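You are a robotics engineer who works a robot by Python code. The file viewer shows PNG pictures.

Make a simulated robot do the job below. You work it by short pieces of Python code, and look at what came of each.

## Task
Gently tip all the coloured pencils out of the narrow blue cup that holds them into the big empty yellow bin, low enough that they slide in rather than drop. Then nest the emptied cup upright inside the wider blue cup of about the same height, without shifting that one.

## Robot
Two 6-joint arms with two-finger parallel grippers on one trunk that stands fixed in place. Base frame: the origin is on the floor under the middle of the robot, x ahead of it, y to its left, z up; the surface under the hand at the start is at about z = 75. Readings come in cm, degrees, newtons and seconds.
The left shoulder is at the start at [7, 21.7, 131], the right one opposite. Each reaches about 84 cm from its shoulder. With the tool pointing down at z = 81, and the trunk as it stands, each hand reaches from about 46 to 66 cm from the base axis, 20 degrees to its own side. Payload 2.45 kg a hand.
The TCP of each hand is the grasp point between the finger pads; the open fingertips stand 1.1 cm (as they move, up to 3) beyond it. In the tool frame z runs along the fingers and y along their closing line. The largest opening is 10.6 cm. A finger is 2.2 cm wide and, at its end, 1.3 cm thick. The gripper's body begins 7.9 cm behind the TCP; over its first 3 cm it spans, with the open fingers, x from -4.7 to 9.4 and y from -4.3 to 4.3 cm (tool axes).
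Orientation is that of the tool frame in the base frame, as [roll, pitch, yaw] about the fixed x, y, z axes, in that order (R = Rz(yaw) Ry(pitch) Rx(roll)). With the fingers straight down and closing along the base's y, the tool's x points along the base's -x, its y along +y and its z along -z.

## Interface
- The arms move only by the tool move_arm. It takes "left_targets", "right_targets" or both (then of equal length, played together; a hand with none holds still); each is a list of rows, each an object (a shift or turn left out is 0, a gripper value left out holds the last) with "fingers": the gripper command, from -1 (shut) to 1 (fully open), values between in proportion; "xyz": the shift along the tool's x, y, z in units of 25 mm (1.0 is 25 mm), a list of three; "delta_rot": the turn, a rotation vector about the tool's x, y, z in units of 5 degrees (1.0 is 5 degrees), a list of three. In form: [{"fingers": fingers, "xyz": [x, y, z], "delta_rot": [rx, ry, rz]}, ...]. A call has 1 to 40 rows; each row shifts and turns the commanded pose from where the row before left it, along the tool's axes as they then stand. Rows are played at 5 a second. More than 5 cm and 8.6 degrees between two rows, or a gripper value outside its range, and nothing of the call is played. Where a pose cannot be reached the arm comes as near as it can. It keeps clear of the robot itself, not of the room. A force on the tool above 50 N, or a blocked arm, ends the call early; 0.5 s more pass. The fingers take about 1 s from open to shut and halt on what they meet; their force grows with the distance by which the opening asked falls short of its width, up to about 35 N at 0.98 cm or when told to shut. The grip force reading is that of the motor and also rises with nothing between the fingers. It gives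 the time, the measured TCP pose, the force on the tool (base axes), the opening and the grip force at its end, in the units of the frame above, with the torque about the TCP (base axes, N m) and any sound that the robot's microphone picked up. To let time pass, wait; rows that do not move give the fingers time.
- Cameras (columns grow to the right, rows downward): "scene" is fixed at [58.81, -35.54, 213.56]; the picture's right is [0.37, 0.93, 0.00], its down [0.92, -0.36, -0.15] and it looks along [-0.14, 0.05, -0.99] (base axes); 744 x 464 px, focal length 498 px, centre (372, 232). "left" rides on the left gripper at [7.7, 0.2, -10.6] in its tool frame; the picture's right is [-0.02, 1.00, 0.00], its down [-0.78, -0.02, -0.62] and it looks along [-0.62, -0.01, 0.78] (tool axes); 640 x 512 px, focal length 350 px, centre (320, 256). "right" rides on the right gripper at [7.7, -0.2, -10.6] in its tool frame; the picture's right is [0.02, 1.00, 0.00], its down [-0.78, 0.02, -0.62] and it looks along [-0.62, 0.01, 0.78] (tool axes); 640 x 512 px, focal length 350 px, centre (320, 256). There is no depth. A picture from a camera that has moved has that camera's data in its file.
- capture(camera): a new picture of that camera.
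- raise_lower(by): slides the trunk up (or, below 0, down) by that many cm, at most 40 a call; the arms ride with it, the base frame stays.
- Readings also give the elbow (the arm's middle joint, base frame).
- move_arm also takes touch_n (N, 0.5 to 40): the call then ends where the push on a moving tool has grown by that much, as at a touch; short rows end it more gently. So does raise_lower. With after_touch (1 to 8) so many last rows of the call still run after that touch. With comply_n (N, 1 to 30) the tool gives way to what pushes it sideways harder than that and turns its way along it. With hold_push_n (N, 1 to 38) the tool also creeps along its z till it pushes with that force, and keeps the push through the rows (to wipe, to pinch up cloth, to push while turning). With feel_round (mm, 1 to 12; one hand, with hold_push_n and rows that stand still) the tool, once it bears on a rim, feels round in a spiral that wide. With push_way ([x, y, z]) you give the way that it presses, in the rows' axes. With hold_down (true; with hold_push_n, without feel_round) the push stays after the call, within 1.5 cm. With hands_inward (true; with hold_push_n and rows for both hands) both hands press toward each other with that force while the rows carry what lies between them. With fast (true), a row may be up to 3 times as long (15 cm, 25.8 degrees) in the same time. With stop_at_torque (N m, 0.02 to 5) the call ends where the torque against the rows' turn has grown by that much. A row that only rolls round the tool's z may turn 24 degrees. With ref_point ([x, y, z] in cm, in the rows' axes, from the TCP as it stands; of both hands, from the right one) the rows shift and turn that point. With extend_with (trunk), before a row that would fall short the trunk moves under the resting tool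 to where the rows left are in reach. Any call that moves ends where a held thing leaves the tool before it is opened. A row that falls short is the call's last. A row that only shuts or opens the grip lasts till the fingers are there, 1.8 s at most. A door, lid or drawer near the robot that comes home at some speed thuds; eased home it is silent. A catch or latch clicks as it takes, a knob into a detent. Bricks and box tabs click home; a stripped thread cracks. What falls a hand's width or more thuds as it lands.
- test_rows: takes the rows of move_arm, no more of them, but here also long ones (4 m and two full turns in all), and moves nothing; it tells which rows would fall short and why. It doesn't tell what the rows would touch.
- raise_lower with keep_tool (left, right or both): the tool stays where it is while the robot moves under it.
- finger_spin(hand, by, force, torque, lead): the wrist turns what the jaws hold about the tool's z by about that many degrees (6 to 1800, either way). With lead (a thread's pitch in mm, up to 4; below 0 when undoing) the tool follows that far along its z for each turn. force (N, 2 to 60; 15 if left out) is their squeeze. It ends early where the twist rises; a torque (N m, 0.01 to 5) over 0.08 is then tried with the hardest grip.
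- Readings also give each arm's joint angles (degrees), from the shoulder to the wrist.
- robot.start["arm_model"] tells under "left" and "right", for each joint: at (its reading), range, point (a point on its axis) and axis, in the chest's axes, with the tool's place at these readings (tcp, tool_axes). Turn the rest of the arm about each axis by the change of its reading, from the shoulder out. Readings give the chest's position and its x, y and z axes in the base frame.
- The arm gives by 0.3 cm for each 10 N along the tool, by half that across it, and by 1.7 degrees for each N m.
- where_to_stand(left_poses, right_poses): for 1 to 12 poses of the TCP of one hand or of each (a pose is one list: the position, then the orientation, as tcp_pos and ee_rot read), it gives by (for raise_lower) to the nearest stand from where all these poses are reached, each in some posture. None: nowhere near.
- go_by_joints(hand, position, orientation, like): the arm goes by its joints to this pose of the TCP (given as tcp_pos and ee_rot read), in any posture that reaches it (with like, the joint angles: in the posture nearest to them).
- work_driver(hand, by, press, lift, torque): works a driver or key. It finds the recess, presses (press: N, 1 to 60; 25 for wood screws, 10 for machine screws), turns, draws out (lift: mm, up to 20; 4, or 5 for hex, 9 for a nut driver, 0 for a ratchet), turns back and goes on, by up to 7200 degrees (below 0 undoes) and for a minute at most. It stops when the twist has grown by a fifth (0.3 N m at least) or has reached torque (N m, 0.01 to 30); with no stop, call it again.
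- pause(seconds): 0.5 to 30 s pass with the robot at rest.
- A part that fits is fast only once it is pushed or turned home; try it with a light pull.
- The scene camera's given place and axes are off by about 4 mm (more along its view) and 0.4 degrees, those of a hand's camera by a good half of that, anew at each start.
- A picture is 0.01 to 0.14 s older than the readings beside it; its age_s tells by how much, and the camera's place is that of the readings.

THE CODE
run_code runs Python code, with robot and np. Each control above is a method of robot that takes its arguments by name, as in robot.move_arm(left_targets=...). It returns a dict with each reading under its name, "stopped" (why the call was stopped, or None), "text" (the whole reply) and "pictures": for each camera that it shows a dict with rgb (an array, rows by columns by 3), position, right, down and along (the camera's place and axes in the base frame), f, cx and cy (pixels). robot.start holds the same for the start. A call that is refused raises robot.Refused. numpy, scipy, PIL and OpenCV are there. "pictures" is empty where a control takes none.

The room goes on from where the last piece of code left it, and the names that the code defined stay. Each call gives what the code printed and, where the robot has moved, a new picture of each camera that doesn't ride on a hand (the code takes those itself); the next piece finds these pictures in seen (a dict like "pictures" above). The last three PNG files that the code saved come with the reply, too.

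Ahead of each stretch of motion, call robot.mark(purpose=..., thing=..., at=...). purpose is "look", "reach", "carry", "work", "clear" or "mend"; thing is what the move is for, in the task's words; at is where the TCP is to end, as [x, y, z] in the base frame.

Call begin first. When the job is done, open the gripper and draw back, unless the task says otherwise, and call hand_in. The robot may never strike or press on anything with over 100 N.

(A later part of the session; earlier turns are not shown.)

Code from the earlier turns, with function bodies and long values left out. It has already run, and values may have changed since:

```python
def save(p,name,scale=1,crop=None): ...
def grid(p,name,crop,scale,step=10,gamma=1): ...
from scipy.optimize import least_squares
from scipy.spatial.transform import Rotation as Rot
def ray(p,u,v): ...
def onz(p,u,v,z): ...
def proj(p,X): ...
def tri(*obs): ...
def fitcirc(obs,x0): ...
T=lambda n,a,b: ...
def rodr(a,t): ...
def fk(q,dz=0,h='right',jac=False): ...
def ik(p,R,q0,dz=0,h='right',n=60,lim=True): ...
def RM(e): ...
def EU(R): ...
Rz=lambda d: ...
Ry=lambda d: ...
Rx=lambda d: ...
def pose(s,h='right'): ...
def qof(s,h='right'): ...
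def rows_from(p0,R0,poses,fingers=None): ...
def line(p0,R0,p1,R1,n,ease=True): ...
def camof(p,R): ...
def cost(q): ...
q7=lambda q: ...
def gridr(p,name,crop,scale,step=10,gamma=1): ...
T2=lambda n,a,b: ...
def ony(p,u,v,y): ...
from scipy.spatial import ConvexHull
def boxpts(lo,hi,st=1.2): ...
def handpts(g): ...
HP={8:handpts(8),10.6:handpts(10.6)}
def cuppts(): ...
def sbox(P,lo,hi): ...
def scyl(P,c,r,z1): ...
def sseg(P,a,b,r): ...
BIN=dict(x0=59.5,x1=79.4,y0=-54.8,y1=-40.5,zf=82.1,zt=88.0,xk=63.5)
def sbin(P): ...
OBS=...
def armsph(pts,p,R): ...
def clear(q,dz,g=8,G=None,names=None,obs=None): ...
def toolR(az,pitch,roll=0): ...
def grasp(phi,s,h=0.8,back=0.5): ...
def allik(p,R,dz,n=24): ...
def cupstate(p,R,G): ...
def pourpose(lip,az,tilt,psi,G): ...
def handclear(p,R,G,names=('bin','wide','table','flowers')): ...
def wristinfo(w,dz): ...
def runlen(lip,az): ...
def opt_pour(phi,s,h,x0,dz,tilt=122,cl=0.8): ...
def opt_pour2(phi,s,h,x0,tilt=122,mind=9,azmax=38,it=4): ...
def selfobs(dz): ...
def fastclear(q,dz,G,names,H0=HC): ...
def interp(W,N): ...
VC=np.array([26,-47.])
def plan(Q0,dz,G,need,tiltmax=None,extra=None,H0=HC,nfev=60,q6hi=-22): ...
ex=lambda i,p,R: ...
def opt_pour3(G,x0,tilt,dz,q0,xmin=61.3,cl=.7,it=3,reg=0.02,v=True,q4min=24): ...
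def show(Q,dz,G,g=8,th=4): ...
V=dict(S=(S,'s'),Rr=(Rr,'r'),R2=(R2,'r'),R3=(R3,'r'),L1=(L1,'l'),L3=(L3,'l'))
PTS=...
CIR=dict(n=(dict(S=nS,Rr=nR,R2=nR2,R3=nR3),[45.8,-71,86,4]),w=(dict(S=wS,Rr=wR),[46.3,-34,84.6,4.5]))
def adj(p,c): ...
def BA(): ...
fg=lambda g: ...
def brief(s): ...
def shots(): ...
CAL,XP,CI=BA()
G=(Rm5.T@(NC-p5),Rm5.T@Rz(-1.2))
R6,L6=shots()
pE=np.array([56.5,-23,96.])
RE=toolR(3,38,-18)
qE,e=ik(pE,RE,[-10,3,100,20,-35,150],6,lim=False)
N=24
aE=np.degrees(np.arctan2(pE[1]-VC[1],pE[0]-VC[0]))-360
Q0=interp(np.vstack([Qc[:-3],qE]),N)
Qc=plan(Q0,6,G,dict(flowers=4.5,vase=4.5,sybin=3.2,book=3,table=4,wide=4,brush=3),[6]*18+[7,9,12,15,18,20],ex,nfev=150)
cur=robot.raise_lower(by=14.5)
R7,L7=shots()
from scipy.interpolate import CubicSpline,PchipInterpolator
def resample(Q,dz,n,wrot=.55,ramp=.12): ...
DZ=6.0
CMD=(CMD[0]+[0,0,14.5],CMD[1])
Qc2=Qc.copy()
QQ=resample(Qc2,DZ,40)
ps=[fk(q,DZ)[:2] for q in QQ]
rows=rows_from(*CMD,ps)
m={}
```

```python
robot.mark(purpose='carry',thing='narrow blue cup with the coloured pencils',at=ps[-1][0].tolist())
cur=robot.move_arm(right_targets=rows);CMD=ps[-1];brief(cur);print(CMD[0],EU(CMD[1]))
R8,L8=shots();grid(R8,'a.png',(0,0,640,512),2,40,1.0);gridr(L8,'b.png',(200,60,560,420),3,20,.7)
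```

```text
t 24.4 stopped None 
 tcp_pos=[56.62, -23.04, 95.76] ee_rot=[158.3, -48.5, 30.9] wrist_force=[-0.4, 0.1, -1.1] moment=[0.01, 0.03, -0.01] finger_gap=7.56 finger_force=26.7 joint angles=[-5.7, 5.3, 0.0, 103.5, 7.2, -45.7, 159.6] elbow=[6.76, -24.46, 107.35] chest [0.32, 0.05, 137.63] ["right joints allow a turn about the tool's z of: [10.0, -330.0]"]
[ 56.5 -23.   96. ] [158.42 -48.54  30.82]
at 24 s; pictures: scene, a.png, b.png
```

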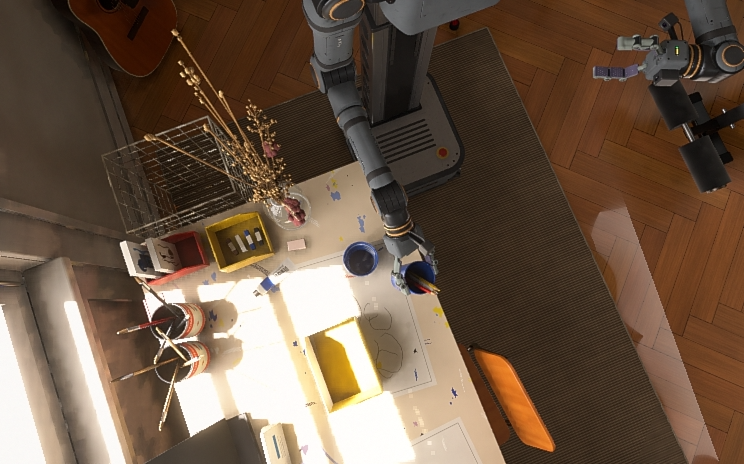

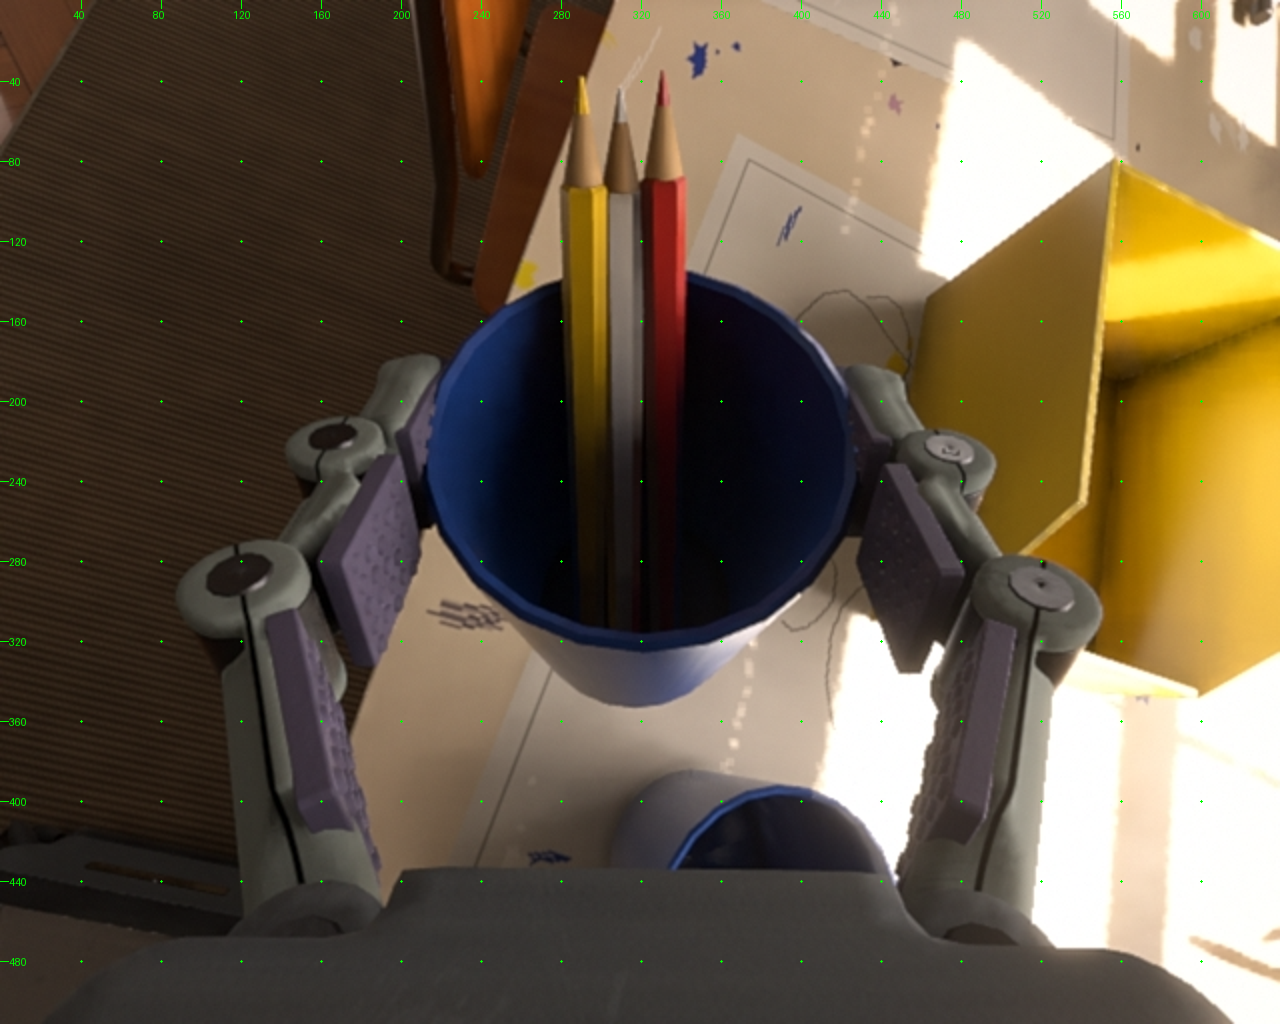

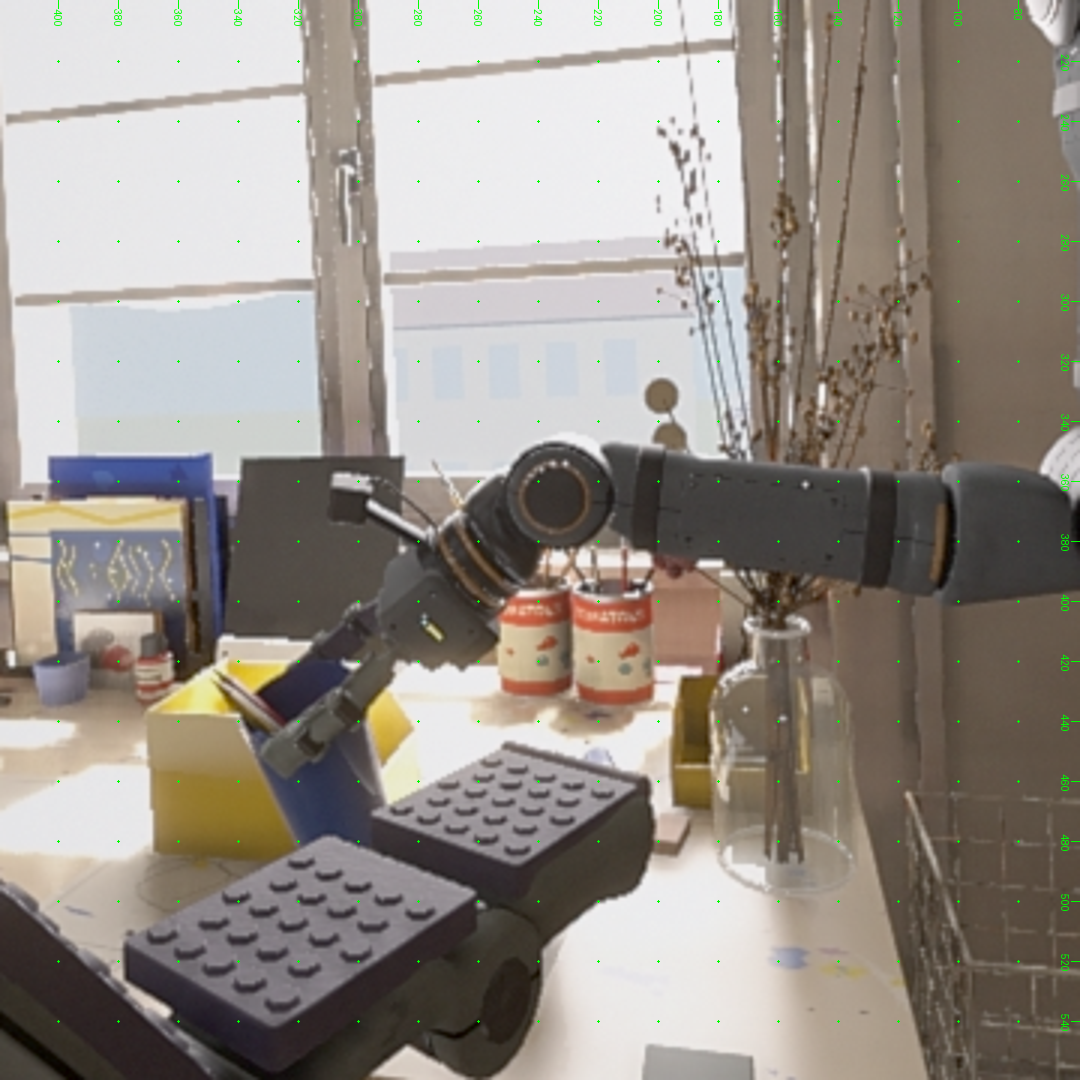

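```python
grid(R6,'a.png',(0,50,230,185),5.4,10,2.5);grid(R7,'b.png',(75,40,280,245),5.4,10,1.5);grid(R8,'c.png',(320,60,640,450),3.3,20,1)
```

```text
at 24 s; pictures: a.png, b.png, c.png
```

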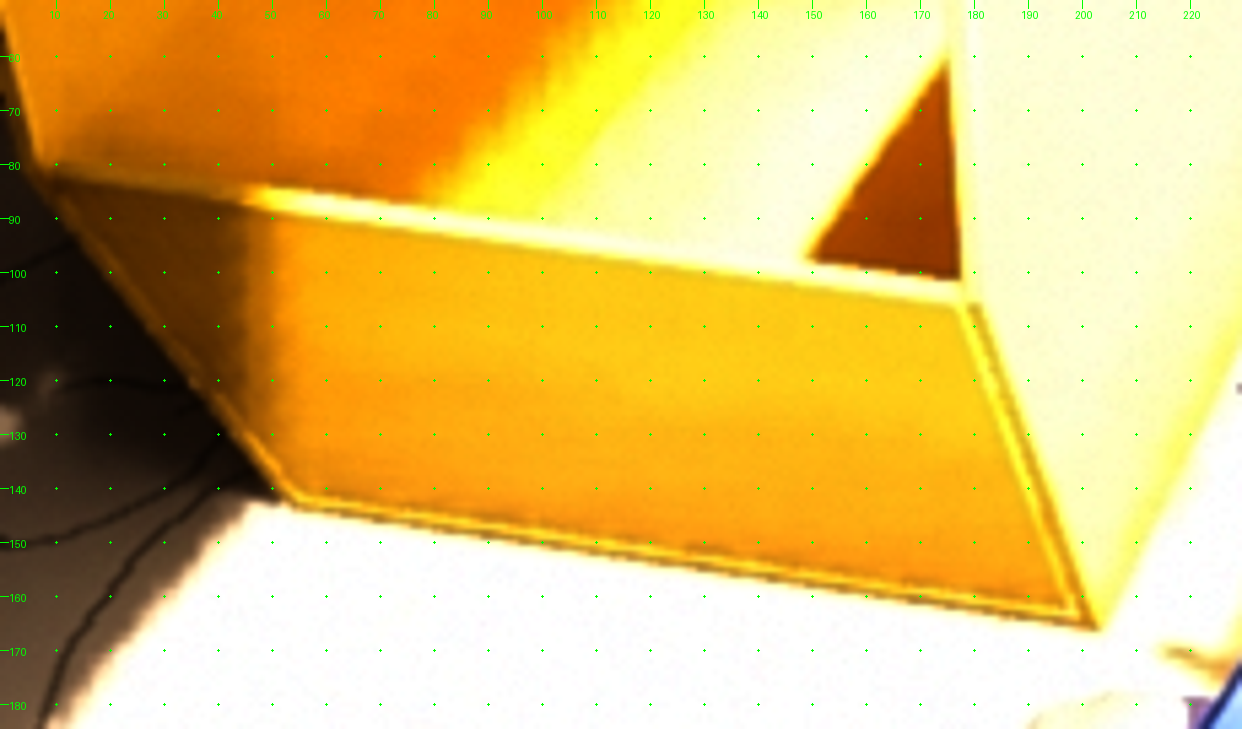

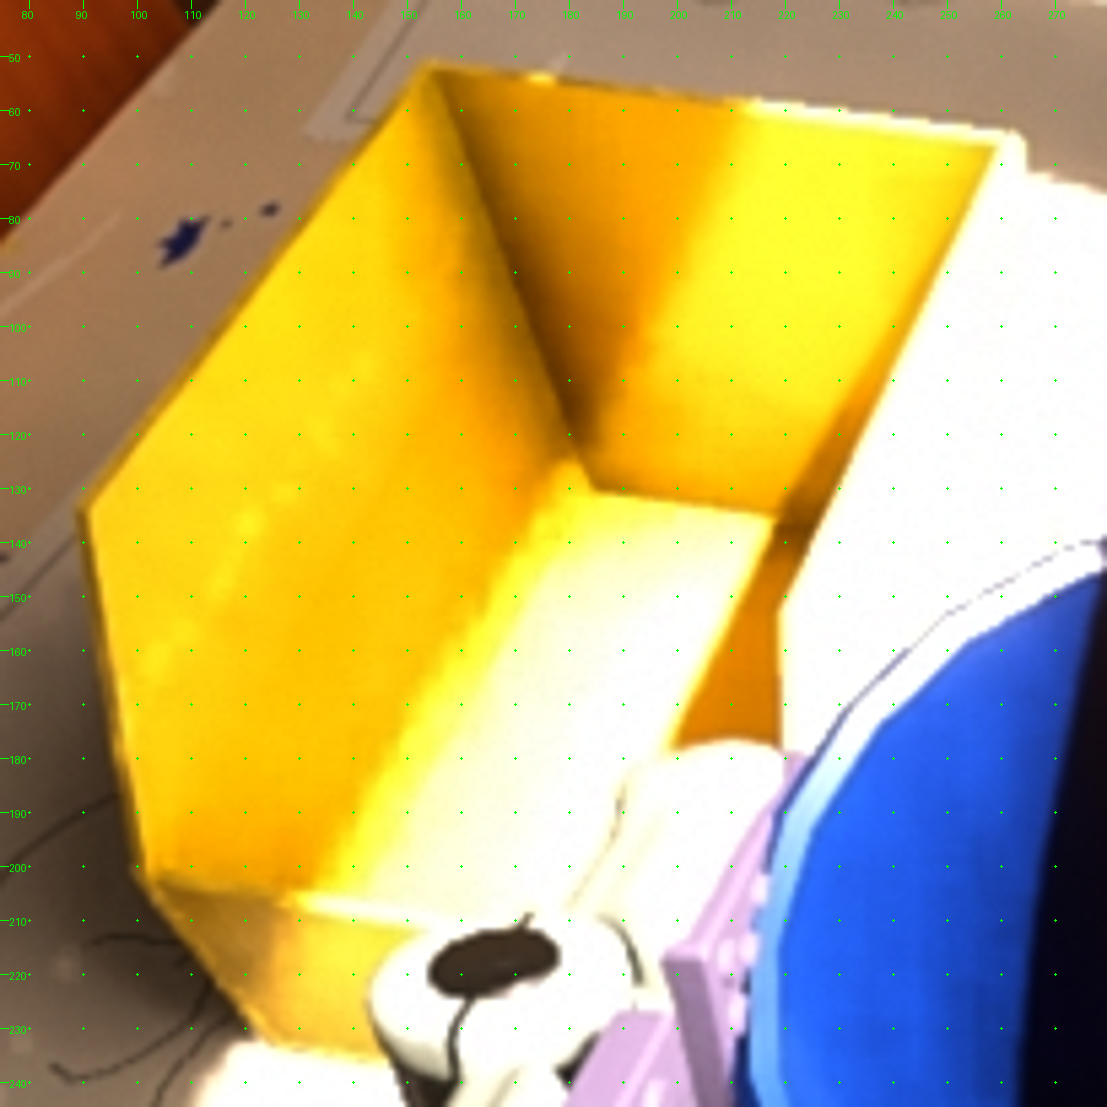

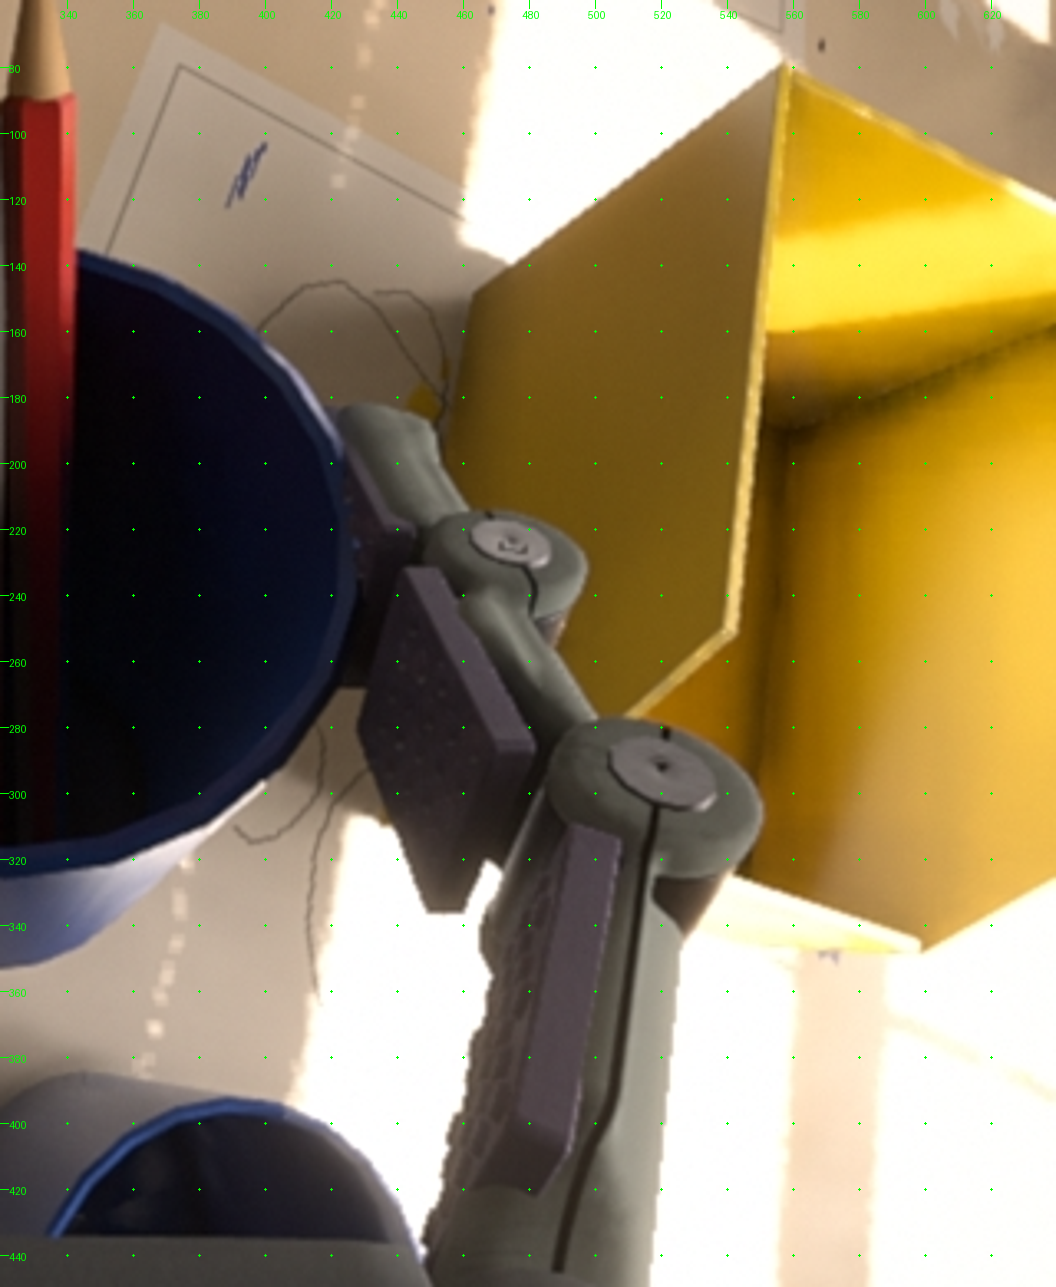

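```python
V.update(R6=(R6,'r'),R7=(R7,'r'),R8=(R8,'r'))
PTS['bn0']=(0,dict(S=(307.5,336),Rr=(429.5,247.5),R4=(55.5,51),R6=(177.5,101.7),R8=(599,345),L3=(393,284.8)))
PTS['bn1']=(0,dict(S=(354,317),R6=(8,80.5),R7=(104,202),L3=(405.3,300.7),L1=(438.5,299.3)))
PTS['bf1'][1].update(R7=(154,51.5),R8=(558,80));PTS['bf0'][1].update(R7=(259.5,66))
PTS['bk1']=(0,dict(R7=(90,134.3),R8=(541,251),L3=(382.5,316.5),L1=(415.5,314.5)))
PTS['bk0']=(0,dict(R7=(219,152),L3=(371.5,297.3),L1=(400,296),Rr=(432.5,281)))
PTS['bfl']=(0,dict(R7=(184.5,130.3),Rr=(461,296.5),R6=(147,31)))
PTS['bb0'][1]['R6']=(203.3,166);PTS['bb1']=(1,dict(R6=(53,143.3),L3=(431.7,299.5),L1=(465,298)))
PTS['hs'][1]['R8']=(233,307);PTS['dk'][1]['R8']=(274,428);PTS['sq'][1]['R8']=(366.5,371)
PTS['m5']=(1,dict(S=(454,392),R7=(108,84),R8=(348.5,28.5)));PTS['m4'][1]['R7']=(418,383.5)
CIR['w'][0]['R8']=[(333,434),(343,417),(357,404),(374,395),(390,392.2),(406,394),(421,401),(433,413)]
CIR['w'][0]['L3']=[(405.3,276.2),(403.6,235.3)]
def BA():
    pk=list(PTS);ck=list(CIR);vk=list(V);n0=19+3*len(pk);n1=n0+4*len(ck)
    x0=np.r_[np.zeros(18),75.2,np.ravel([XP[n] if n in XP else tri(*[(V[k][0],*uv) for k,uv in PTS[n][1].items()])[0] for n in pk]),np.ravel([CIR[k][1] for k in ck]),np.zeros(6*len(vk))]
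    def un(x): return dict(s=x[:6],r=x[6:12],l=x[12:18]),x[18],x[19:n0].reshape(-1,3),x[n0:n1].reshape(-1,4),x[n1:].reshape(-1,6)
    def f(x):
        C,zt,X,Ci,E=un(x);A={k:adj(p,C[c]+e*(c!='s')) for (k,(p,c)),e in zip(V.items(),E)}
        r=[C['s']/[.3,.3,.3,.3,.3,.6],C['r']/[.2,.2,.2,.17,.17,.25],C['l']/[.2,.2,.2,.17,.17,.25],[(zt-75)/.4],(E/[.1,.1,.1,.06,.06,.06]).ravel()]
        for n,P in zip(pk,X):
            if PTS[n][0]:r.append([(P[2]-zt)/.05])
            for k,uv in PTS[n][1].items():r.append((proj(A[k],P)-uv)/(.5 if k[0]=='S' else .8))
        for n,c in zip(ck,Ci):
            for k,pts in CIR[n][0].items():
                sc=np.linalg.norm(A[k]['position']-c[:3])/A[k]['f']
                r.append([(np.hypot(*(onz(A[k],u,v,c[2])[:2]-c[:2]))-c[3])/np.hypot(sc*.8,.08) for u,v in pts])
        return np.concatenate(r)
    s=least_squares(f,x0,loss='soft_l1',max_nfev=30);C,zt,X,Ci,E=un(s.x)
    print('rms',s.fun.std(),C,'table',zt);[print(n,P) for n,P in zip(pk,X) if n[0]=='b'];print(Ci)
    return C,dict(zip(pk,X)),dict(zip(ck,Ci))
CAL,XP,CI=BA()
```

```text
rms 0.8161911200984577 {'s': array([-0.36,  0.04,  0.06,  0.08,  0.08, -0.02]), 'r': array([-0.21, -0.02, -0.05,  0.01,  0.16,  0.24]), 'l': array([-0.  ,  0.19, -0.06,  0.07,  0.01,  0.11])} table 75.28315711164902
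bf0 [ 79.34 -54.82  87.72]
bf1 [ 79.72 -40.99  87.7 ]
bn0 [ 60.27 -54.76  81.51]
bn1 [ 60.09 -41.16  81.51]
br [ 45.31 -76.42  95.  ]
bb0 [ 60.04 -55.22  75.28]
bk1 [ 63.89 -41.    87.61]
bk0 [ 63.89 -54.9   87.73]
bfl [ 79.47 -41.34  75.86]
bb1 [ 60.02 -40.72  75.3 ]
[[ 45.93 -71.1   85.57   4.  ]
 [ 46.96 -33.92  84.46   4.52]]
at 24 s; pictures: none, as the robot has not moved
```

```python
BIN.update(x0=60.0,x1=80.0,y0=-55.1,y1=-40.75,zf=81.6,zt=87.75,xk=63.85);WC=CI['w'][:3].copy()
f_=np.vstack([boxpts([-1.1,3.8,-.2],[1.1,5.25,2.0],.6),boxpts([-1.4,3.8,-5.2],[1.4,5.95,-.2],.7),boxpts([-1.1,3,-8],[1.1,4.9,-5.2])])
HP[8]=np.vstack([f_,f_*[1,-1,1],boxpts([-2.8,-4.3,-14.3],[2.8,4.3,-7.9]),boxpts([-4.7,-2.2,-13.6],[-2.8,2.2,-9]),boxpts([6.6,-1.8,-13.5],[10.4,1.8,-9.4],.8),boxpts([2.8,-.8,-14.3],[7,.8,-11])])
CP=np.array([[np.interp(d,[0,1.3,2.7,4,5.5,7,8.2,9.5,10.4],[4,3.95,3.88,3.8,3.68,3.5,3.38,3.22,3.05])*f(t) for f in (np.cos,np.sin)]+[-d] for d in (0,.6,1.3,2,2.7,3.5,4.5,5.5,7,8.5,10.4) for t in np.linspace(0,2*np.pi,32,endpoint=False)])
TS=np.array([95,105,115,125,135.]);WT=np.array([.5,1,1,.8,.3])
def par(x,t):
    s=(t-115)/20;return x.reshape(3,5).T@[1,s,s*s]
def optall(dz,wrun):
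    qs=[np.array([58,7,35,-57,-97,130.]) for t in TS]
    def f(x,v=False):
        r=[]
        for i,t in enumerate(TS):
            y=par(x,t);p,R=pourpose(y[:3],y[3]*10,t,y[4]*10,G)
            d=wristinfo(p-21.7*R[:,2],dz);c=handclear(p,R,G,('bin',));rl=runlen(y[:3],y[3]*10)
            r+=[WT[i]**.5*(y[2]-80)*.4,WT[i]**.5*wrun*max(0,15.5-rl),6*max(0,.75-c),6*max(0,61.4-y[0]),4*max(0,d-60.2)]
            if v:
                q,e=ik(p,R,qs[i],dz,lim=False);print(t,y*[1,1,1,10,10],'run',round(rl,1),'c',round(c,2),q.round())
        return np.r_[r,x[10:]*.3,x[5:10]*.1]
    x0=np.r_[61.4,-49,83,3.8,-4, 0,-.5,.5,.7,-.8, np.zeros(5)]
    s=least_squares(f,x0,diff_step=None,x_scale=1,max_nfev=60);print(dz,s.cost);f(s.x,True);return s.x
XS={dz:optall(dz,.25) for dz in (-12,-16,-20)}
```

```text
-12 11.523522933002953
95.0 [ 61.38 -48.82  83.04  43.95 -24.56] run 11.3 c 1.02 [ 53.  14.  41. -32. -94. 128.]
105.0 [ 61.36 -49.94  82.86  43.53 -43.96] run 13.0 c 0.75 [ 45.   9.  45. -53. -85. 138.]
115.0 [ 61.35 -50.87  83.32  45.3  -54.24] run 13.9 c 0.28 [ 41.   7.  43. -69. -79. 143.]
125.0 [ 61.34 -51.61  84.42  49.23 -55.4 ] run 14.0 c 0.4 [ 40.   7.  42. -77. -77. 139.]
135.0 [ 61.33 -52.16  86.16  55.35 -47.43] run 13.6 c 0.71 [ 41.   7.  41. -80. -78. 128.]
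-16 50.220636816622125
95.0 [ 61.57 -51.38  79.47  32.27 -68.04] run 19.4 c -0.19 [ 42.   9.  43. -67. -81. 167.]
105.0 [ 61.61 -50.87  80.96  35.48 -70.13] run 17.0 c -0.16 [ 41.   7.  42. -75. -80. 162.]
115.0 [ 61.59 -50.09  82.48  38.75 -69.15] run 14.5 c -0.19 [ 41.   6.  43. -81. -80. 154.]
125.0 [ 61.49 -49.05  84.03  42.06 -65.12] run 12.0 c 0.72 [ 41.   4.  44. -85. -81. 144.]
135.0 [ 61.33 -47.75  85.61  45.42 -58.03] run 9.5 c 1.69 [ 43.   2.  41. -88. -84. 133.]
-20 3.2818049063758403
95.0 [ 61.4  -49.12  82.33  33.92 -29.63] run 14.6 c 0.74 [  60.   13.   41.  -37. -102.  133.]
105.0 [ 61.39 -48.89  82.31  37.68 -37.15] run 12.9 c 0.72 [ 56.   9.  41. -51. -98. 132.]
115.0 [ 61.39 -48.93  82.58  40.98 -43.35] run 12.1 c 0.72 [ 53.   6.  41. -63. -94. 130.]
125.0 [ 61.4  -49.24  83.14  43.8  -48.22] run 11.9 c 0.83 [ 50.   5.  41. -74. -90. 128.]
135.0 [ 61.42 -49.83  83.99  46.17 -51.78] run 12.2 c 0.74 [ 47.   4.  41. -83. -86. 126.]
at 24 s; pictures: none, as the robot has not moved
```

```python
def optall(dz,wrun,x0,dmax=61.2):
    def f(x,v=False):
        r=[]
        for i,t in enumerate(TS):
            y=par(x,t);p,R=pourpose(y[:3],y[3]*10,t,y[4]*10,G)
            d=wristinfo(p-21.7*R[:,2],dz);c=handclear(p,R,G,('bin',));rl=runlen(y[:3],y[3]*10)
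            r+=[WT[i]**.5*(y[2]-80)*.4,WT[i]**.5*wrun*max(0,15.5-rl),6*max(0,.8-c),6*max(0,61.5-y[0]),4*max(0,d-dmax)]
            if v:
                q,e=ik(p,R,[58,7,35,-57,-97,130.],dz,lim=False);print(t,y*[1,1,1,10,10],'run',round(rl,1),'c',round(c,2),q.round())
        return np.r_[r,x[10:]*.3,x[5:10]*.1]
    s=least_squares(f,x0,x_scale=.2,max_nfev=80);print(dz,s.cost);f(s.x,True);return s.x
x20=XS[-20]
for dz in (-20,-16,-12): XS[dz]=optall(dz,.35,x20)
for d in (-12,-16,-20):
    q,e=ik(*CMD,qof(cur),d,lim=False);show([q],d,G,8,7)
```

```text
-20 4.28615472866446
95.0 [ 61.5  -48.93  82.45  31.14 -28.31] run 15.3 c 0.8 [  65.   13.   32.  -37. -101.  136.]
105.0 [ 61.49 -48.74  82.48  36.04 -35.95] run 13.2 c 0.78 [ 60.   9.  34. -50. -98. 134.]
115.0 [ 61.49 -48.85  82.75  40.07 -42.33] run 12.2 c 0.76 [ 56.   6.  36. -63. -94. 131.]
125.0 [ 61.49 -49.25  83.28  43.24 -47.45] run 12.0 c 0.77 [ 52.   5.  38. -74. -90. 129.]
135.0 [ 61.5  -49.95  84.05  45.54 -51.31] run 12.5 c 0.8 [ 48.   4.  38. -83. -87. 127.]
-16 4.5257089496853204
95.0 [ 61.49 -49.04  82.61  32.97 -29.47] run 14.8 c 0.83 [ 61.  13.  32. -37. -97. 138.]
105.0 [ 61.49 -48.87  82.55  37.33 -37.68] run 13.0 c 0.77 [ 57.   9.  32. -51. -93. 138.]
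115.0 [ 61.49 -48.97  82.8   40.96 -44.78] run 12.2 c 0.75 [ 54.   6.  32. -64. -90. 138.]
125.0 [ 61.5  -49.35  83.34  43.89 -50.79] run 12.0 c 0.84 [ 50.   5.  32. -76. -86. 137.]
135.0 [ 61.51 -50.    84.19  46.09 -55.7 ] run 12.5 c 0.78 [ 47.   4.  32. -87. -83. 137.]
-12 5.66775777166109
95.0 [ 61.5  -49.38  82.71  37.67 -30.39] run 13.7 c 0.8 [ 55.  13.  35. -36. -91. 137.]
105.0 [ 61.48 -49.3   82.54  42.15 -38.73] run 12.4 c 0.77 [ 51.   9.  36. -51. -87. 138.]
115.0 [ 61.48 -49.33  82.76  45.63 -46.4 ] run 11.7 c 0.69 [ 47.   6.  35. -65. -83. 140.]
125.0 [ 61.49 -49.45  83.38  48.1  -53.4 ] run 11.4 c 0.96 [ 44.   5.  34. -78. -80. 142.]
135.0 [ 61.5  -49.67  84.39  49.58 -59.74] run 11.4 c 0.79 [ 42.   4.  32. -91. -77. 144.]
[  6   9 125   9 -79 165] [ 56.5 -23.   96. ] az 3 dn 38 tilt 19 {'wide': 5.1}
[ 11   9 127  10 -86 166] [ 56.5 -23.   96. ] az 3 dn 38 tilt 19 {'table': 6.2, 'wide': 5.1}
[ 18  10 128  11 -94 166] [ 56.5 -23.   96. ] az 3 dn 38 tilt 19 {'table': 3.1, 'wide': 5.1}
at 24 s; pictures: none, as the robot has not moved
```

```python
DP=-16;xp=XS[DP]
def params(p,R):
    c,a,lip=cupstate(p,R,G);az=np.degrees(np.arctan2(a[1],a[0]));t=np.degrees(np.arccos(a[2]))
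    M=(Rz(az)@Ry(t)).T@R@G[1];return np.r_[lip,az,t,np.degrees(np.arctan2(M[1,0],M[0,0]))]
def pp(t):
    y=par(xp,t);return np.r_[y[:3],y[3]*10,t,y[4]*10]
PP=lambda y:pourpose(y[:3],y[3],y[4],y[5],G)
y0=params(*CMD);print(y0)
K=np.array([y0,[57.3,-29,93,46,31,-37],[55.3,-39,90,38,48,-28],[56.5,-46.5,86.7,34,66,-25],[59.8,-48.9,84.2,32,81,-26],pp(92)+[0,0,.15,0,0,0]])
cs=CubicSpline([0,1,2.1,3.1,3.9,4.6],K);n=22
t=(np.arange(n)+.5)/n;v=np.minimum(1,np.minimum(t/.12,(1-t)/.25)*.8+.2);u=np.cumsum(v)/v.sum()*4.6
psP=[PP(y) for y in cs(u)];q,e=ik(*CMD,qof(cur),DP);QQ=[]
for y,(p,R) in zip(cs(u),psP):
    q,e=ik(p,R,q,DP,lim=False);QQ.append(q)
    tips=np.array([[r_*np.cos(a),r_*np.sin(a),h] for a in np.radians([-15,0,20,45]) for r_,h in ((5,3),(3.8,5))])
    print(round(sbin((tips@G[1].T+G[0])@R.T+p).min(),1),end=' ');show([q],DP,G)
```

```text
[ 58.69 -19.52  95.08  62.56  18.66 -49.76]
20.6 [ 12  11 127  10 -87 167] [ 56.4 -23.7  95.9] az 2 dn 39 tilt 20 {}
19.2 [ 12  14 127  11 -89 169] [ 56.1 -25.1  95.7] az 0 dn 40 tilt 21 {'wide': 3.4}
17.2 [ 13  20 126  14 -91 171] [ 55.7 -27.1  95.5] az -3 dn 43 tilt 24 {'wide': 2.4}
15.0 [ 13  26 125  18 -93 174] [ 55.1 -29.2  95.2] az -6 dn 46 tilt 27 {'wide': 1.3, 'vase': 3.5}
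12.9 [ 14  32 124  22 -94 176] [ 54.5 -31.3  94.9] az -9 dn 49 tilt 31 {'wide': 0.2, 'flowers': 2.6, 'vase': 2.0}
10.9 [ 14  37 123  27 -96 176] [ 53.9 -33.4  94.5] az -12 dn 52 tilt 34 {'wide': -0.2, 'flowers': 0.9, 'vase': 1.5}
8.8 [ 14  41 120  30 -97 176] [ 53.4 -35.5  94.1] az -15 dn 55 tilt 38 {'wide': -0.3, 'flowers': -1.0, 'vase': 1.5}
7.0 [ 15  44 118  33 -98 174] [ 53.  -37.6  93.7] az -19 dn 58 tilt 42 {'wide': 0.6, 'flowers': -2.5, 'vase': 1.2}
6.5 [  17   45  115   34 -101  171] [ 52.7 -39.6  93.2] az -24 dn 61 tilt 45 {'wide': 2.1, 'flowers': -3.3, 'vase': 1.0}
6.1 [  19   44  111   32 -103  167] [ 52.7 -41.6  92.7] az -31 dn 64 tilt 50 {'wide': 3.6, 'flowers': -3.6, 'vase': 0.6}
5.5 [  22   42  106   29 -106  162] [ 52.8 -43.5  92.1] az -39 dn 66 tilt 54 {'flowers': -3.4, 'vase': 0.2}
4.7 [  25   39  100   23 -109  156] [ 53.3 -45.2  91.5] az -49 dn 67 tilt 58 {'flowers': -3.3, 'vase': -0.0}
4.0 [  29   36   94   16 -111  150] [ 54.  -46.7  90.9] az -61 dn 68 tilt 63 {'flowers': -2.1, 'vase': -0.1}
3.5 [  33   32   87    7 -111  145] [ 55.  -47.9  90.2] az -73 dn 67 tilt 67 {'flowers': -0.8, 'vase': 0.3}
3.1 [  38   27   80   -2 -110  140] [ 56.2 -48.7  89.6] az -83 dn 65 tilt 72 {'bin': 3.8, 'flowers': 0.6, 'vase': 1.7}
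3.1 [  42   24   71  -10 -109  137] [ 57.5 -49.1  88.9] az -92 dn 62 tilt 77 {'bin': 2.8, 'flowers': 1.5, 'vase': 3.4}
2.5 [  47   20   61  -17 -106  136] [ 58.8 -49.3  88.3] az -98 dn 59 tilt 81 {'bin': 2.1, 'flowers': 2.6}
2.5 [  52   18   53  -23 -103  136] [ 59.8 -49.4  87.9] az -102 dn 57 tilt 85 {'bin': 1.1, 'flowers': 3.2}
2.6 [  55   16   45  -27 -101  136] [ 60.5 -49.3  87.6] az -105 dn 55 tilt 88 {'bin': 0.6, 'flowers': 3.9}
2.8 [  58   15   39  -29 -100  137] [ 60.9 -49.2  87.3] az -107 dn 53 tilt 90 {'bin': 0.5}
2.8 [ 60  15  35 -31 -99 138] [ 61.1 -49.2  87.2] az -108 dn 52 tilt 91 {'bin': 0.5}
2.8 [ 62  14  32 -32 -98 138] [ 61.1 -49.1  87.1] az -109 dn 51 tilt 92 {'bin': 0.6}
at 24 s; pictures: none, as the robot has not moved
```

```python
TIPS=np.array([[r_*np.cos(a),r_*np.sin(a),h] for a in np.radians([-15,0,20,45]) for r_,h in ((5,3),(3.8,5))])@G[1].T+G[0]
H1=np.vstack([HP[8][::2],HP[8][ConvexHull(HP[8]).vertices],TIPS,CP[:64]@G[1].T+G[0]])
qS,e=ik(*CMD,qof(cur),DP)
def pp(t):
    y=par(xp,t);y=np.r_[y[:3],y[3]*10,t,y[4]*10]
    return y+[np.interp(t,[88,100,108],[-.3,0,.3]),0,np.interp(t,[88,100],[1.0,.15]),np.interp(t,[100,108],[0,.7]),0,0]
qP,e=ik(*PP(pp(90)),[61,13,32,-37,-97,138],DP);show([qP],DP,G)
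N=14
Qp=plan(interp([qS,[35,12,95,-5,-100,155],qP],N),DP,G,dict(flowers=4.5,vase=4,wide=3.2,bin=2.2),np.interp(range(N),[0,N-1],[25,88]),H0=H1,nfev=80)
QQ=resample(Qp,DP,22,ramp=.25)
for q in QQ:
    p,R,_=fk(q,DP);print(params(p,R).round(1),round(sbin(TIPS@R.T+p).min(),1),end=' ');show([q],DP,G)
```

```text
[  61   16   36  -29 -100  137] [ 60.8 -49.3  87.9] az -110 dn 54 tilt 90 {'bin': 0.6}
[ 59.  -20.   95.   62.5  19.7 -50.1] 21.0 [ 12  10 126   9 -87 165] [ 56.9 -23.4  96. ] az 2 dn 38 tilt 20 {}
[ 59.6 -20.7  95.   62.2  21.4 -50.4] 20.4 [ 14  10 125   8 -88 164] [ 57.4 -24.1  96.1] az 0 dn 39 tilt 21 {}
[ 60.3 -21.7  95.   61.6  23.6 -50.5] 19.6 [ 16  10 123   7 -89 163] [ 58.1 -25.1  96.2] az -2 dn 40 tilt 24 {}
[ 61.2 -23.1  94.9  60.5  26.4 -50.5] 18.6 [ 18  11 120   5 -90 162] [ 59.  -26.3  96.4] az -6 dn 41 tilt 26 {}
[ 62.2 -24.7  94.9  58.8  29.7 -50.1] 17.3 [ 21  11 117   3 -92 160] [ 60.  -27.8  96.6] az -10 dn 43 tilt 30 {}
[ 63.4 -26.7  94.9  56.5  33.5 -49.3] 15.8 [ 25  11 113   0 -94 158] [ 61.  -29.6  96.8] az -14 dn 44 tilt 34 {}
[ 64.4 -28.7  94.9  54.   37.4 -48.2] 14.4 [ 29  12 109  -2 -95 156] [ 62.  -31.4  97.1] az -20 dn 46 tilt 37 {'bin': 2.9}
[ 65.2 -30.8  94.8  51.3  41.3 -46.9] 13.0 [ 32  12 104  -4 -97 154] [ 62.8 -33.3  97.3] az -25 dn 48 tilt 41 {'bin': 2.0}
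[ 65.9 -32.9  94.7  48.5  45.2 -45.5] 11.6 [ 35  13  99  -7 -99 152] [ 63.5 -35.1  97.4] az -31 dn 50 tilt 45 {'bin': 2.1}
[ 66.4 -34.9  94.5  45.6  49.2 -43.8] 10.1 [  39   13   94   -9 -100  150] [ 64.  -36.9  97.4] az -37 dn 52 tilt 49 {'bin': 2.0}
[ 66.7 -37.   94.   42.8  53.2 -42. ] 8.6 [  42   14   88  -12 -101  149] [ 64.4 -38.7  97.2] az -44 dn 53 tilt 53 {'bin': 2.4}
[ 66.8 -38.9  93.5  40.1  57.3 -40.1] 7.1 [  45   14   83  -14 -102  147] [ 64.6 -40.4  96.8] az -52 dn 55 tilt 57 {'bin': 2.8}
[ 66.7 -40.8  92.8  37.6  61.5 -38.2] 5.7 [  48   14   77  -16 -103  145] [ 64.6 -42.1  96.3] az -59 dn 56 tilt 62 {'bin': 3.3}
[ 66.4 -42.5  91.9  35.4  65.8 -36.3] 4.5 [  50   15   71  -18 -103  144] [ 64.5 -43.6  95.6] az -68 dn 57 tilt 66 {'bin': 3.3}
[ 65.8 -44.1  90.9  33.5  70.1 -34.3] 3.2 [  53   15   65  -21 -103  142] [ 64.1 -44.9  94.7] az -76 dn 58 tilt 70 {'bin': 2.5}
[ 65.1 -45.4  89.6  32.   74.4 -32.2] 2.4 [  55   15   59  -22 -103  141] [ 63.7 -46.1  93.6] az -84 dn 58 tilt 74 {'bin': 2.0}
[ 64.2 -46.6  88.2  30.9  78.5 -30.2] 2.7 [  57   15   53  -24 -103  140] [ 63.  -47.1  92.3] az -92 dn 58 tilt 79 {'bin': 2.1}
[ 63.4 -47.5  86.8  30.4  82.  -28.6] 3.0 [  58   15   48  -26 -103  139] [ 62.4 -47.9  91. ] az -98 dn 57 tilt 82 {'bin': 2.1}
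[ 62.7 -48.2  85.7  30.2  84.9 -27.2] 3.5 [  59   16   43  -27 -102  138] [ 61.9 -48.4  89.9] az -103 dn 56 tilt 85 {'bin': 1.9}
[ 62.1 -48.7  84.7  30.2  87.2 -26.2] 4.0 [  60   16   40  -28 -101  138] [ 61.4 -48.8  89. ] az -106 dn 55 tilt 87 {'bin': 1.6}
[ 61.6 -49.   84.1  30.4  88.9 -25.4] 3.4 [  61   16   37  -28 -101  137] [ 61.  -49.1  88.3] az -109 dn 54 tilt 89 {'bin': 1.0}
[ 61.2 -49.2  83.6  30.5  90.  -25. ] 2.8 [  61   16   36  -29 -100  137] [ 60.8 -49.3  87.9] az -110 dn 54 tilt 90 {'bin': 0.6}
at 24 s; pictures: none, as the robot has not moved
```

```python
def parts(p,R):
    H=HP[8];d=dict(fL=H[(H[:,1]<-2.9)&(H[:,2]>-7.8)],fR=H[(H[:,1]>2.9)&(H[:,2]>-7.8)],body=H[(H[:,2]<-7.8)&(H[:,0]<3)],cam=H[H[:,0]>3],cup=CP@G[1].T+G[0])
    return {k:round(float(sbin(v@R.T+p).min()),1) for k,v in d.items()}
for t in range(90,141,5): print(pp(t).round(1),parts(*PP(pp(t))))
```

```text
[ 61.2 -49.2  83.6  30.5  90.  -25. ] {'fL': 2.3, 'fR': 0.6, 'body': 3.6, 'cam': 2.9, 'cup': 1.3}
[ 61.4 -49.   83.1  33.   95.  -29.5] {'fL': 1.6, 'fR': 1.1, 'body': 2.2, 'cam': 1.8, 'cup': 1.3}
[ 61.5 -48.9  82.7  35.2 100.  -33.7] {'fL': 1.0, 'fR': 1.6, 'body': 1.4, 'cam': 1.1, 'cup': 1.2}
[ 61.7 -48.9  82.7  37.8 105.  -37.7] {'fL': 0.8, 'fR': 2.3, 'body': 1.0, 'cam': 1.4, 'cup': 1.3}
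[ 61.8 -48.9  82.8  39.9 110.  -41.4] {'fL': 0.6, 'fR': 3.0, 'body': 0.9, 'cam': 1.8, 'cup': 1.4}
[ 61.8 -49.   82.9  41.7 115.  -44.8] {'fL': 0.7, 'fR': 3.2, 'body': 0.8, 'cam': 2.3, 'cup': 1.3}
[ 61.8 -49.1  83.2  43.2 120.  -47.9] {'fL': 0.8, 'fR': 2.5, 'body': 0.9, 'cam': 2.8, 'cup': 1.3}
[ 61.8 -49.4  83.5  44.6 125.  -50.8] {'fL': 0.7, 'fR': 1.9, 'body': 1.0, 'cam': 3.0, 'cup': 1.3}
[ 61.8 -49.6  83.9  45.8 130.  -53.4] {'fL': 0.9, 'fR': 1.4, 'body': 0.9, 'cam': 3.0, 'cup': 1.5}
[ 61.8 -50.   84.3  46.8 135.  -55.7] {'fL': 0.9, 'fR': 0.9, 'body': 0.8, 'cam': 2.7, 'cup': 1.5}
[ 61.8 -50.4  84.9  47.6 140.  -57.7] {'fL': 1.1, 'fR': 0.5, 'body': 0.2, 'cam': 2.0, 'cup': 1.5}
at 24 s; pictures: none, as the robot has not moved
```

```python
def pp(t):
    y=par(xp,t);y=np.r_[y[:3],y[3]*10,t,y[4]*10]
    return y+[np.interp(t,[88,100,108],[-.3,0,.3]),np.interp(t,[90,100],[.9,0]),np.interp(t,[88,100],[1.3,.3]),np.interp(t,[100,108],[0,.7]),0,0]
robot.mark(purpose='carry',thing='narrow blue cup with the coloured pencils',at=PP(pp(90))[0].tolist())
cur=robot.raise_lower(by=-22,keep_tool='right');brief(cur);print(CMD[0],EU(CMD[1]))
```

```text
t 28.1 stopped None 
 tcp_pos=[56.64, -23.03, 95.78] ee_rot=[158.4, -48.5, 30.6] wrist_force=[-0.5, 0.3, -0.3] moment=[0.02, -0.06, -0.01] finger_gap=7.56 finger_force=26.6 joint angles=[11.0, 10.3, 0.0, 127.0, 10.1, -85.3, 166.3] elbow=[15.51, -27.1, 87.41] chest [0.18, 0.04, 115.81] []
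[ 56.5 -23.   96. ] [158.42 -48.54  30.82]
at 28 s; pictures: scene
```

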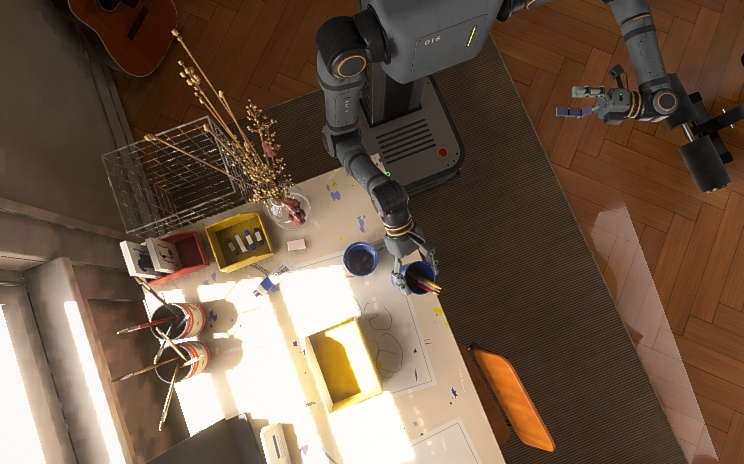

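```python
DP=-15.8
qS,e=ik(*pose(cur),qof(cur),DP);qP,e=ik(*PP(pp(90)),[61,13,32,-37,-97,138],DP)
Q0=Qp.copy();Q0[0]=qS;Q0[-1]=qP
Qp=plan(Q0,DP,G,dict(flowers=4.5,vase=4,wide=3.2,bin=2.5),np.interp(range(N),[0,N-1],[25,88]),H0=H1,nfev=60)
QQ=resample(Qp,DP,24,ramp=.25);ps=[fk(q,DP)[:2] for q in QQ];rows=rows_from(*pose(cur),ps)
cl=[clear(q,DP,8,G) for q in QQ];m={k:round(min(c[k] for c in cl),1) for k in cl[0]};print(m)
print(max(np.linalg.norm(r['xyz'])*2.5 for r in rows),max(np.linalg.norm(r['delta_rot'])*5 for r in rows))
tt=robot.test_rows(right_targets=rows)['text'];print(tt)
assert 'every row' in tt and min(m.values())>1
cur=robot.move_arm(right_targets=rows);CMD=ps[-1];brief(cur);print(CMD[0],EU(CMD[1]),params(*pose(cur)))
R9,L9=shots();grid(R9,'a.png',(0,0,640,512),2,40,1.0);gridr(L9,'b.png',(280,200,440,400),6,20,.8)
grid(robot.capture(camera='scene')['pictures']['scene'],'c.png',(270,260,440,425),6,20,1)
```

```text
{'table': 6.4, 'bin': 1.5, 'wide': 4.8, 'flowers': 4.5, 'vase': 6.0, 'sybin': 15.6, 'red': 28.0, 'book': 33.2, 'cans': 24.6, 'brush': 20.5, 'wall': 43.8, 'basket': 38.7, 'tube': 11.8}
1.9518166272039355 4.44939800523542
every row is in reach
t 34.0 stopped None 
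 tcp_pos=[60.77, -48.55, 88.15] ee_rot=[152.4, 24.4, 18.3] wrist_force=[0.2, 0.4, -0.9] moment=[0.02, -0.03, -0.03] finger_gap=7.56 finger_force=26.5 joint angles=[59.7, 15.1, 0.0, 38.3, -29.1, -101.6, 137.0] elbow=[33.08, -29.58, 103.08] chest [0.32, -0.06, 115.79] ["right joints allow a turn about the tool's z of: [30.0, -300.0]"]
[ 60.78 -48.4   88.18] [152.39  24.37  18.3 ] [ 61.23 -48.48  83.86  30.53  90.03 -24.94]
at 34 s; pictures: scene, a.png, b.png, c.png
```

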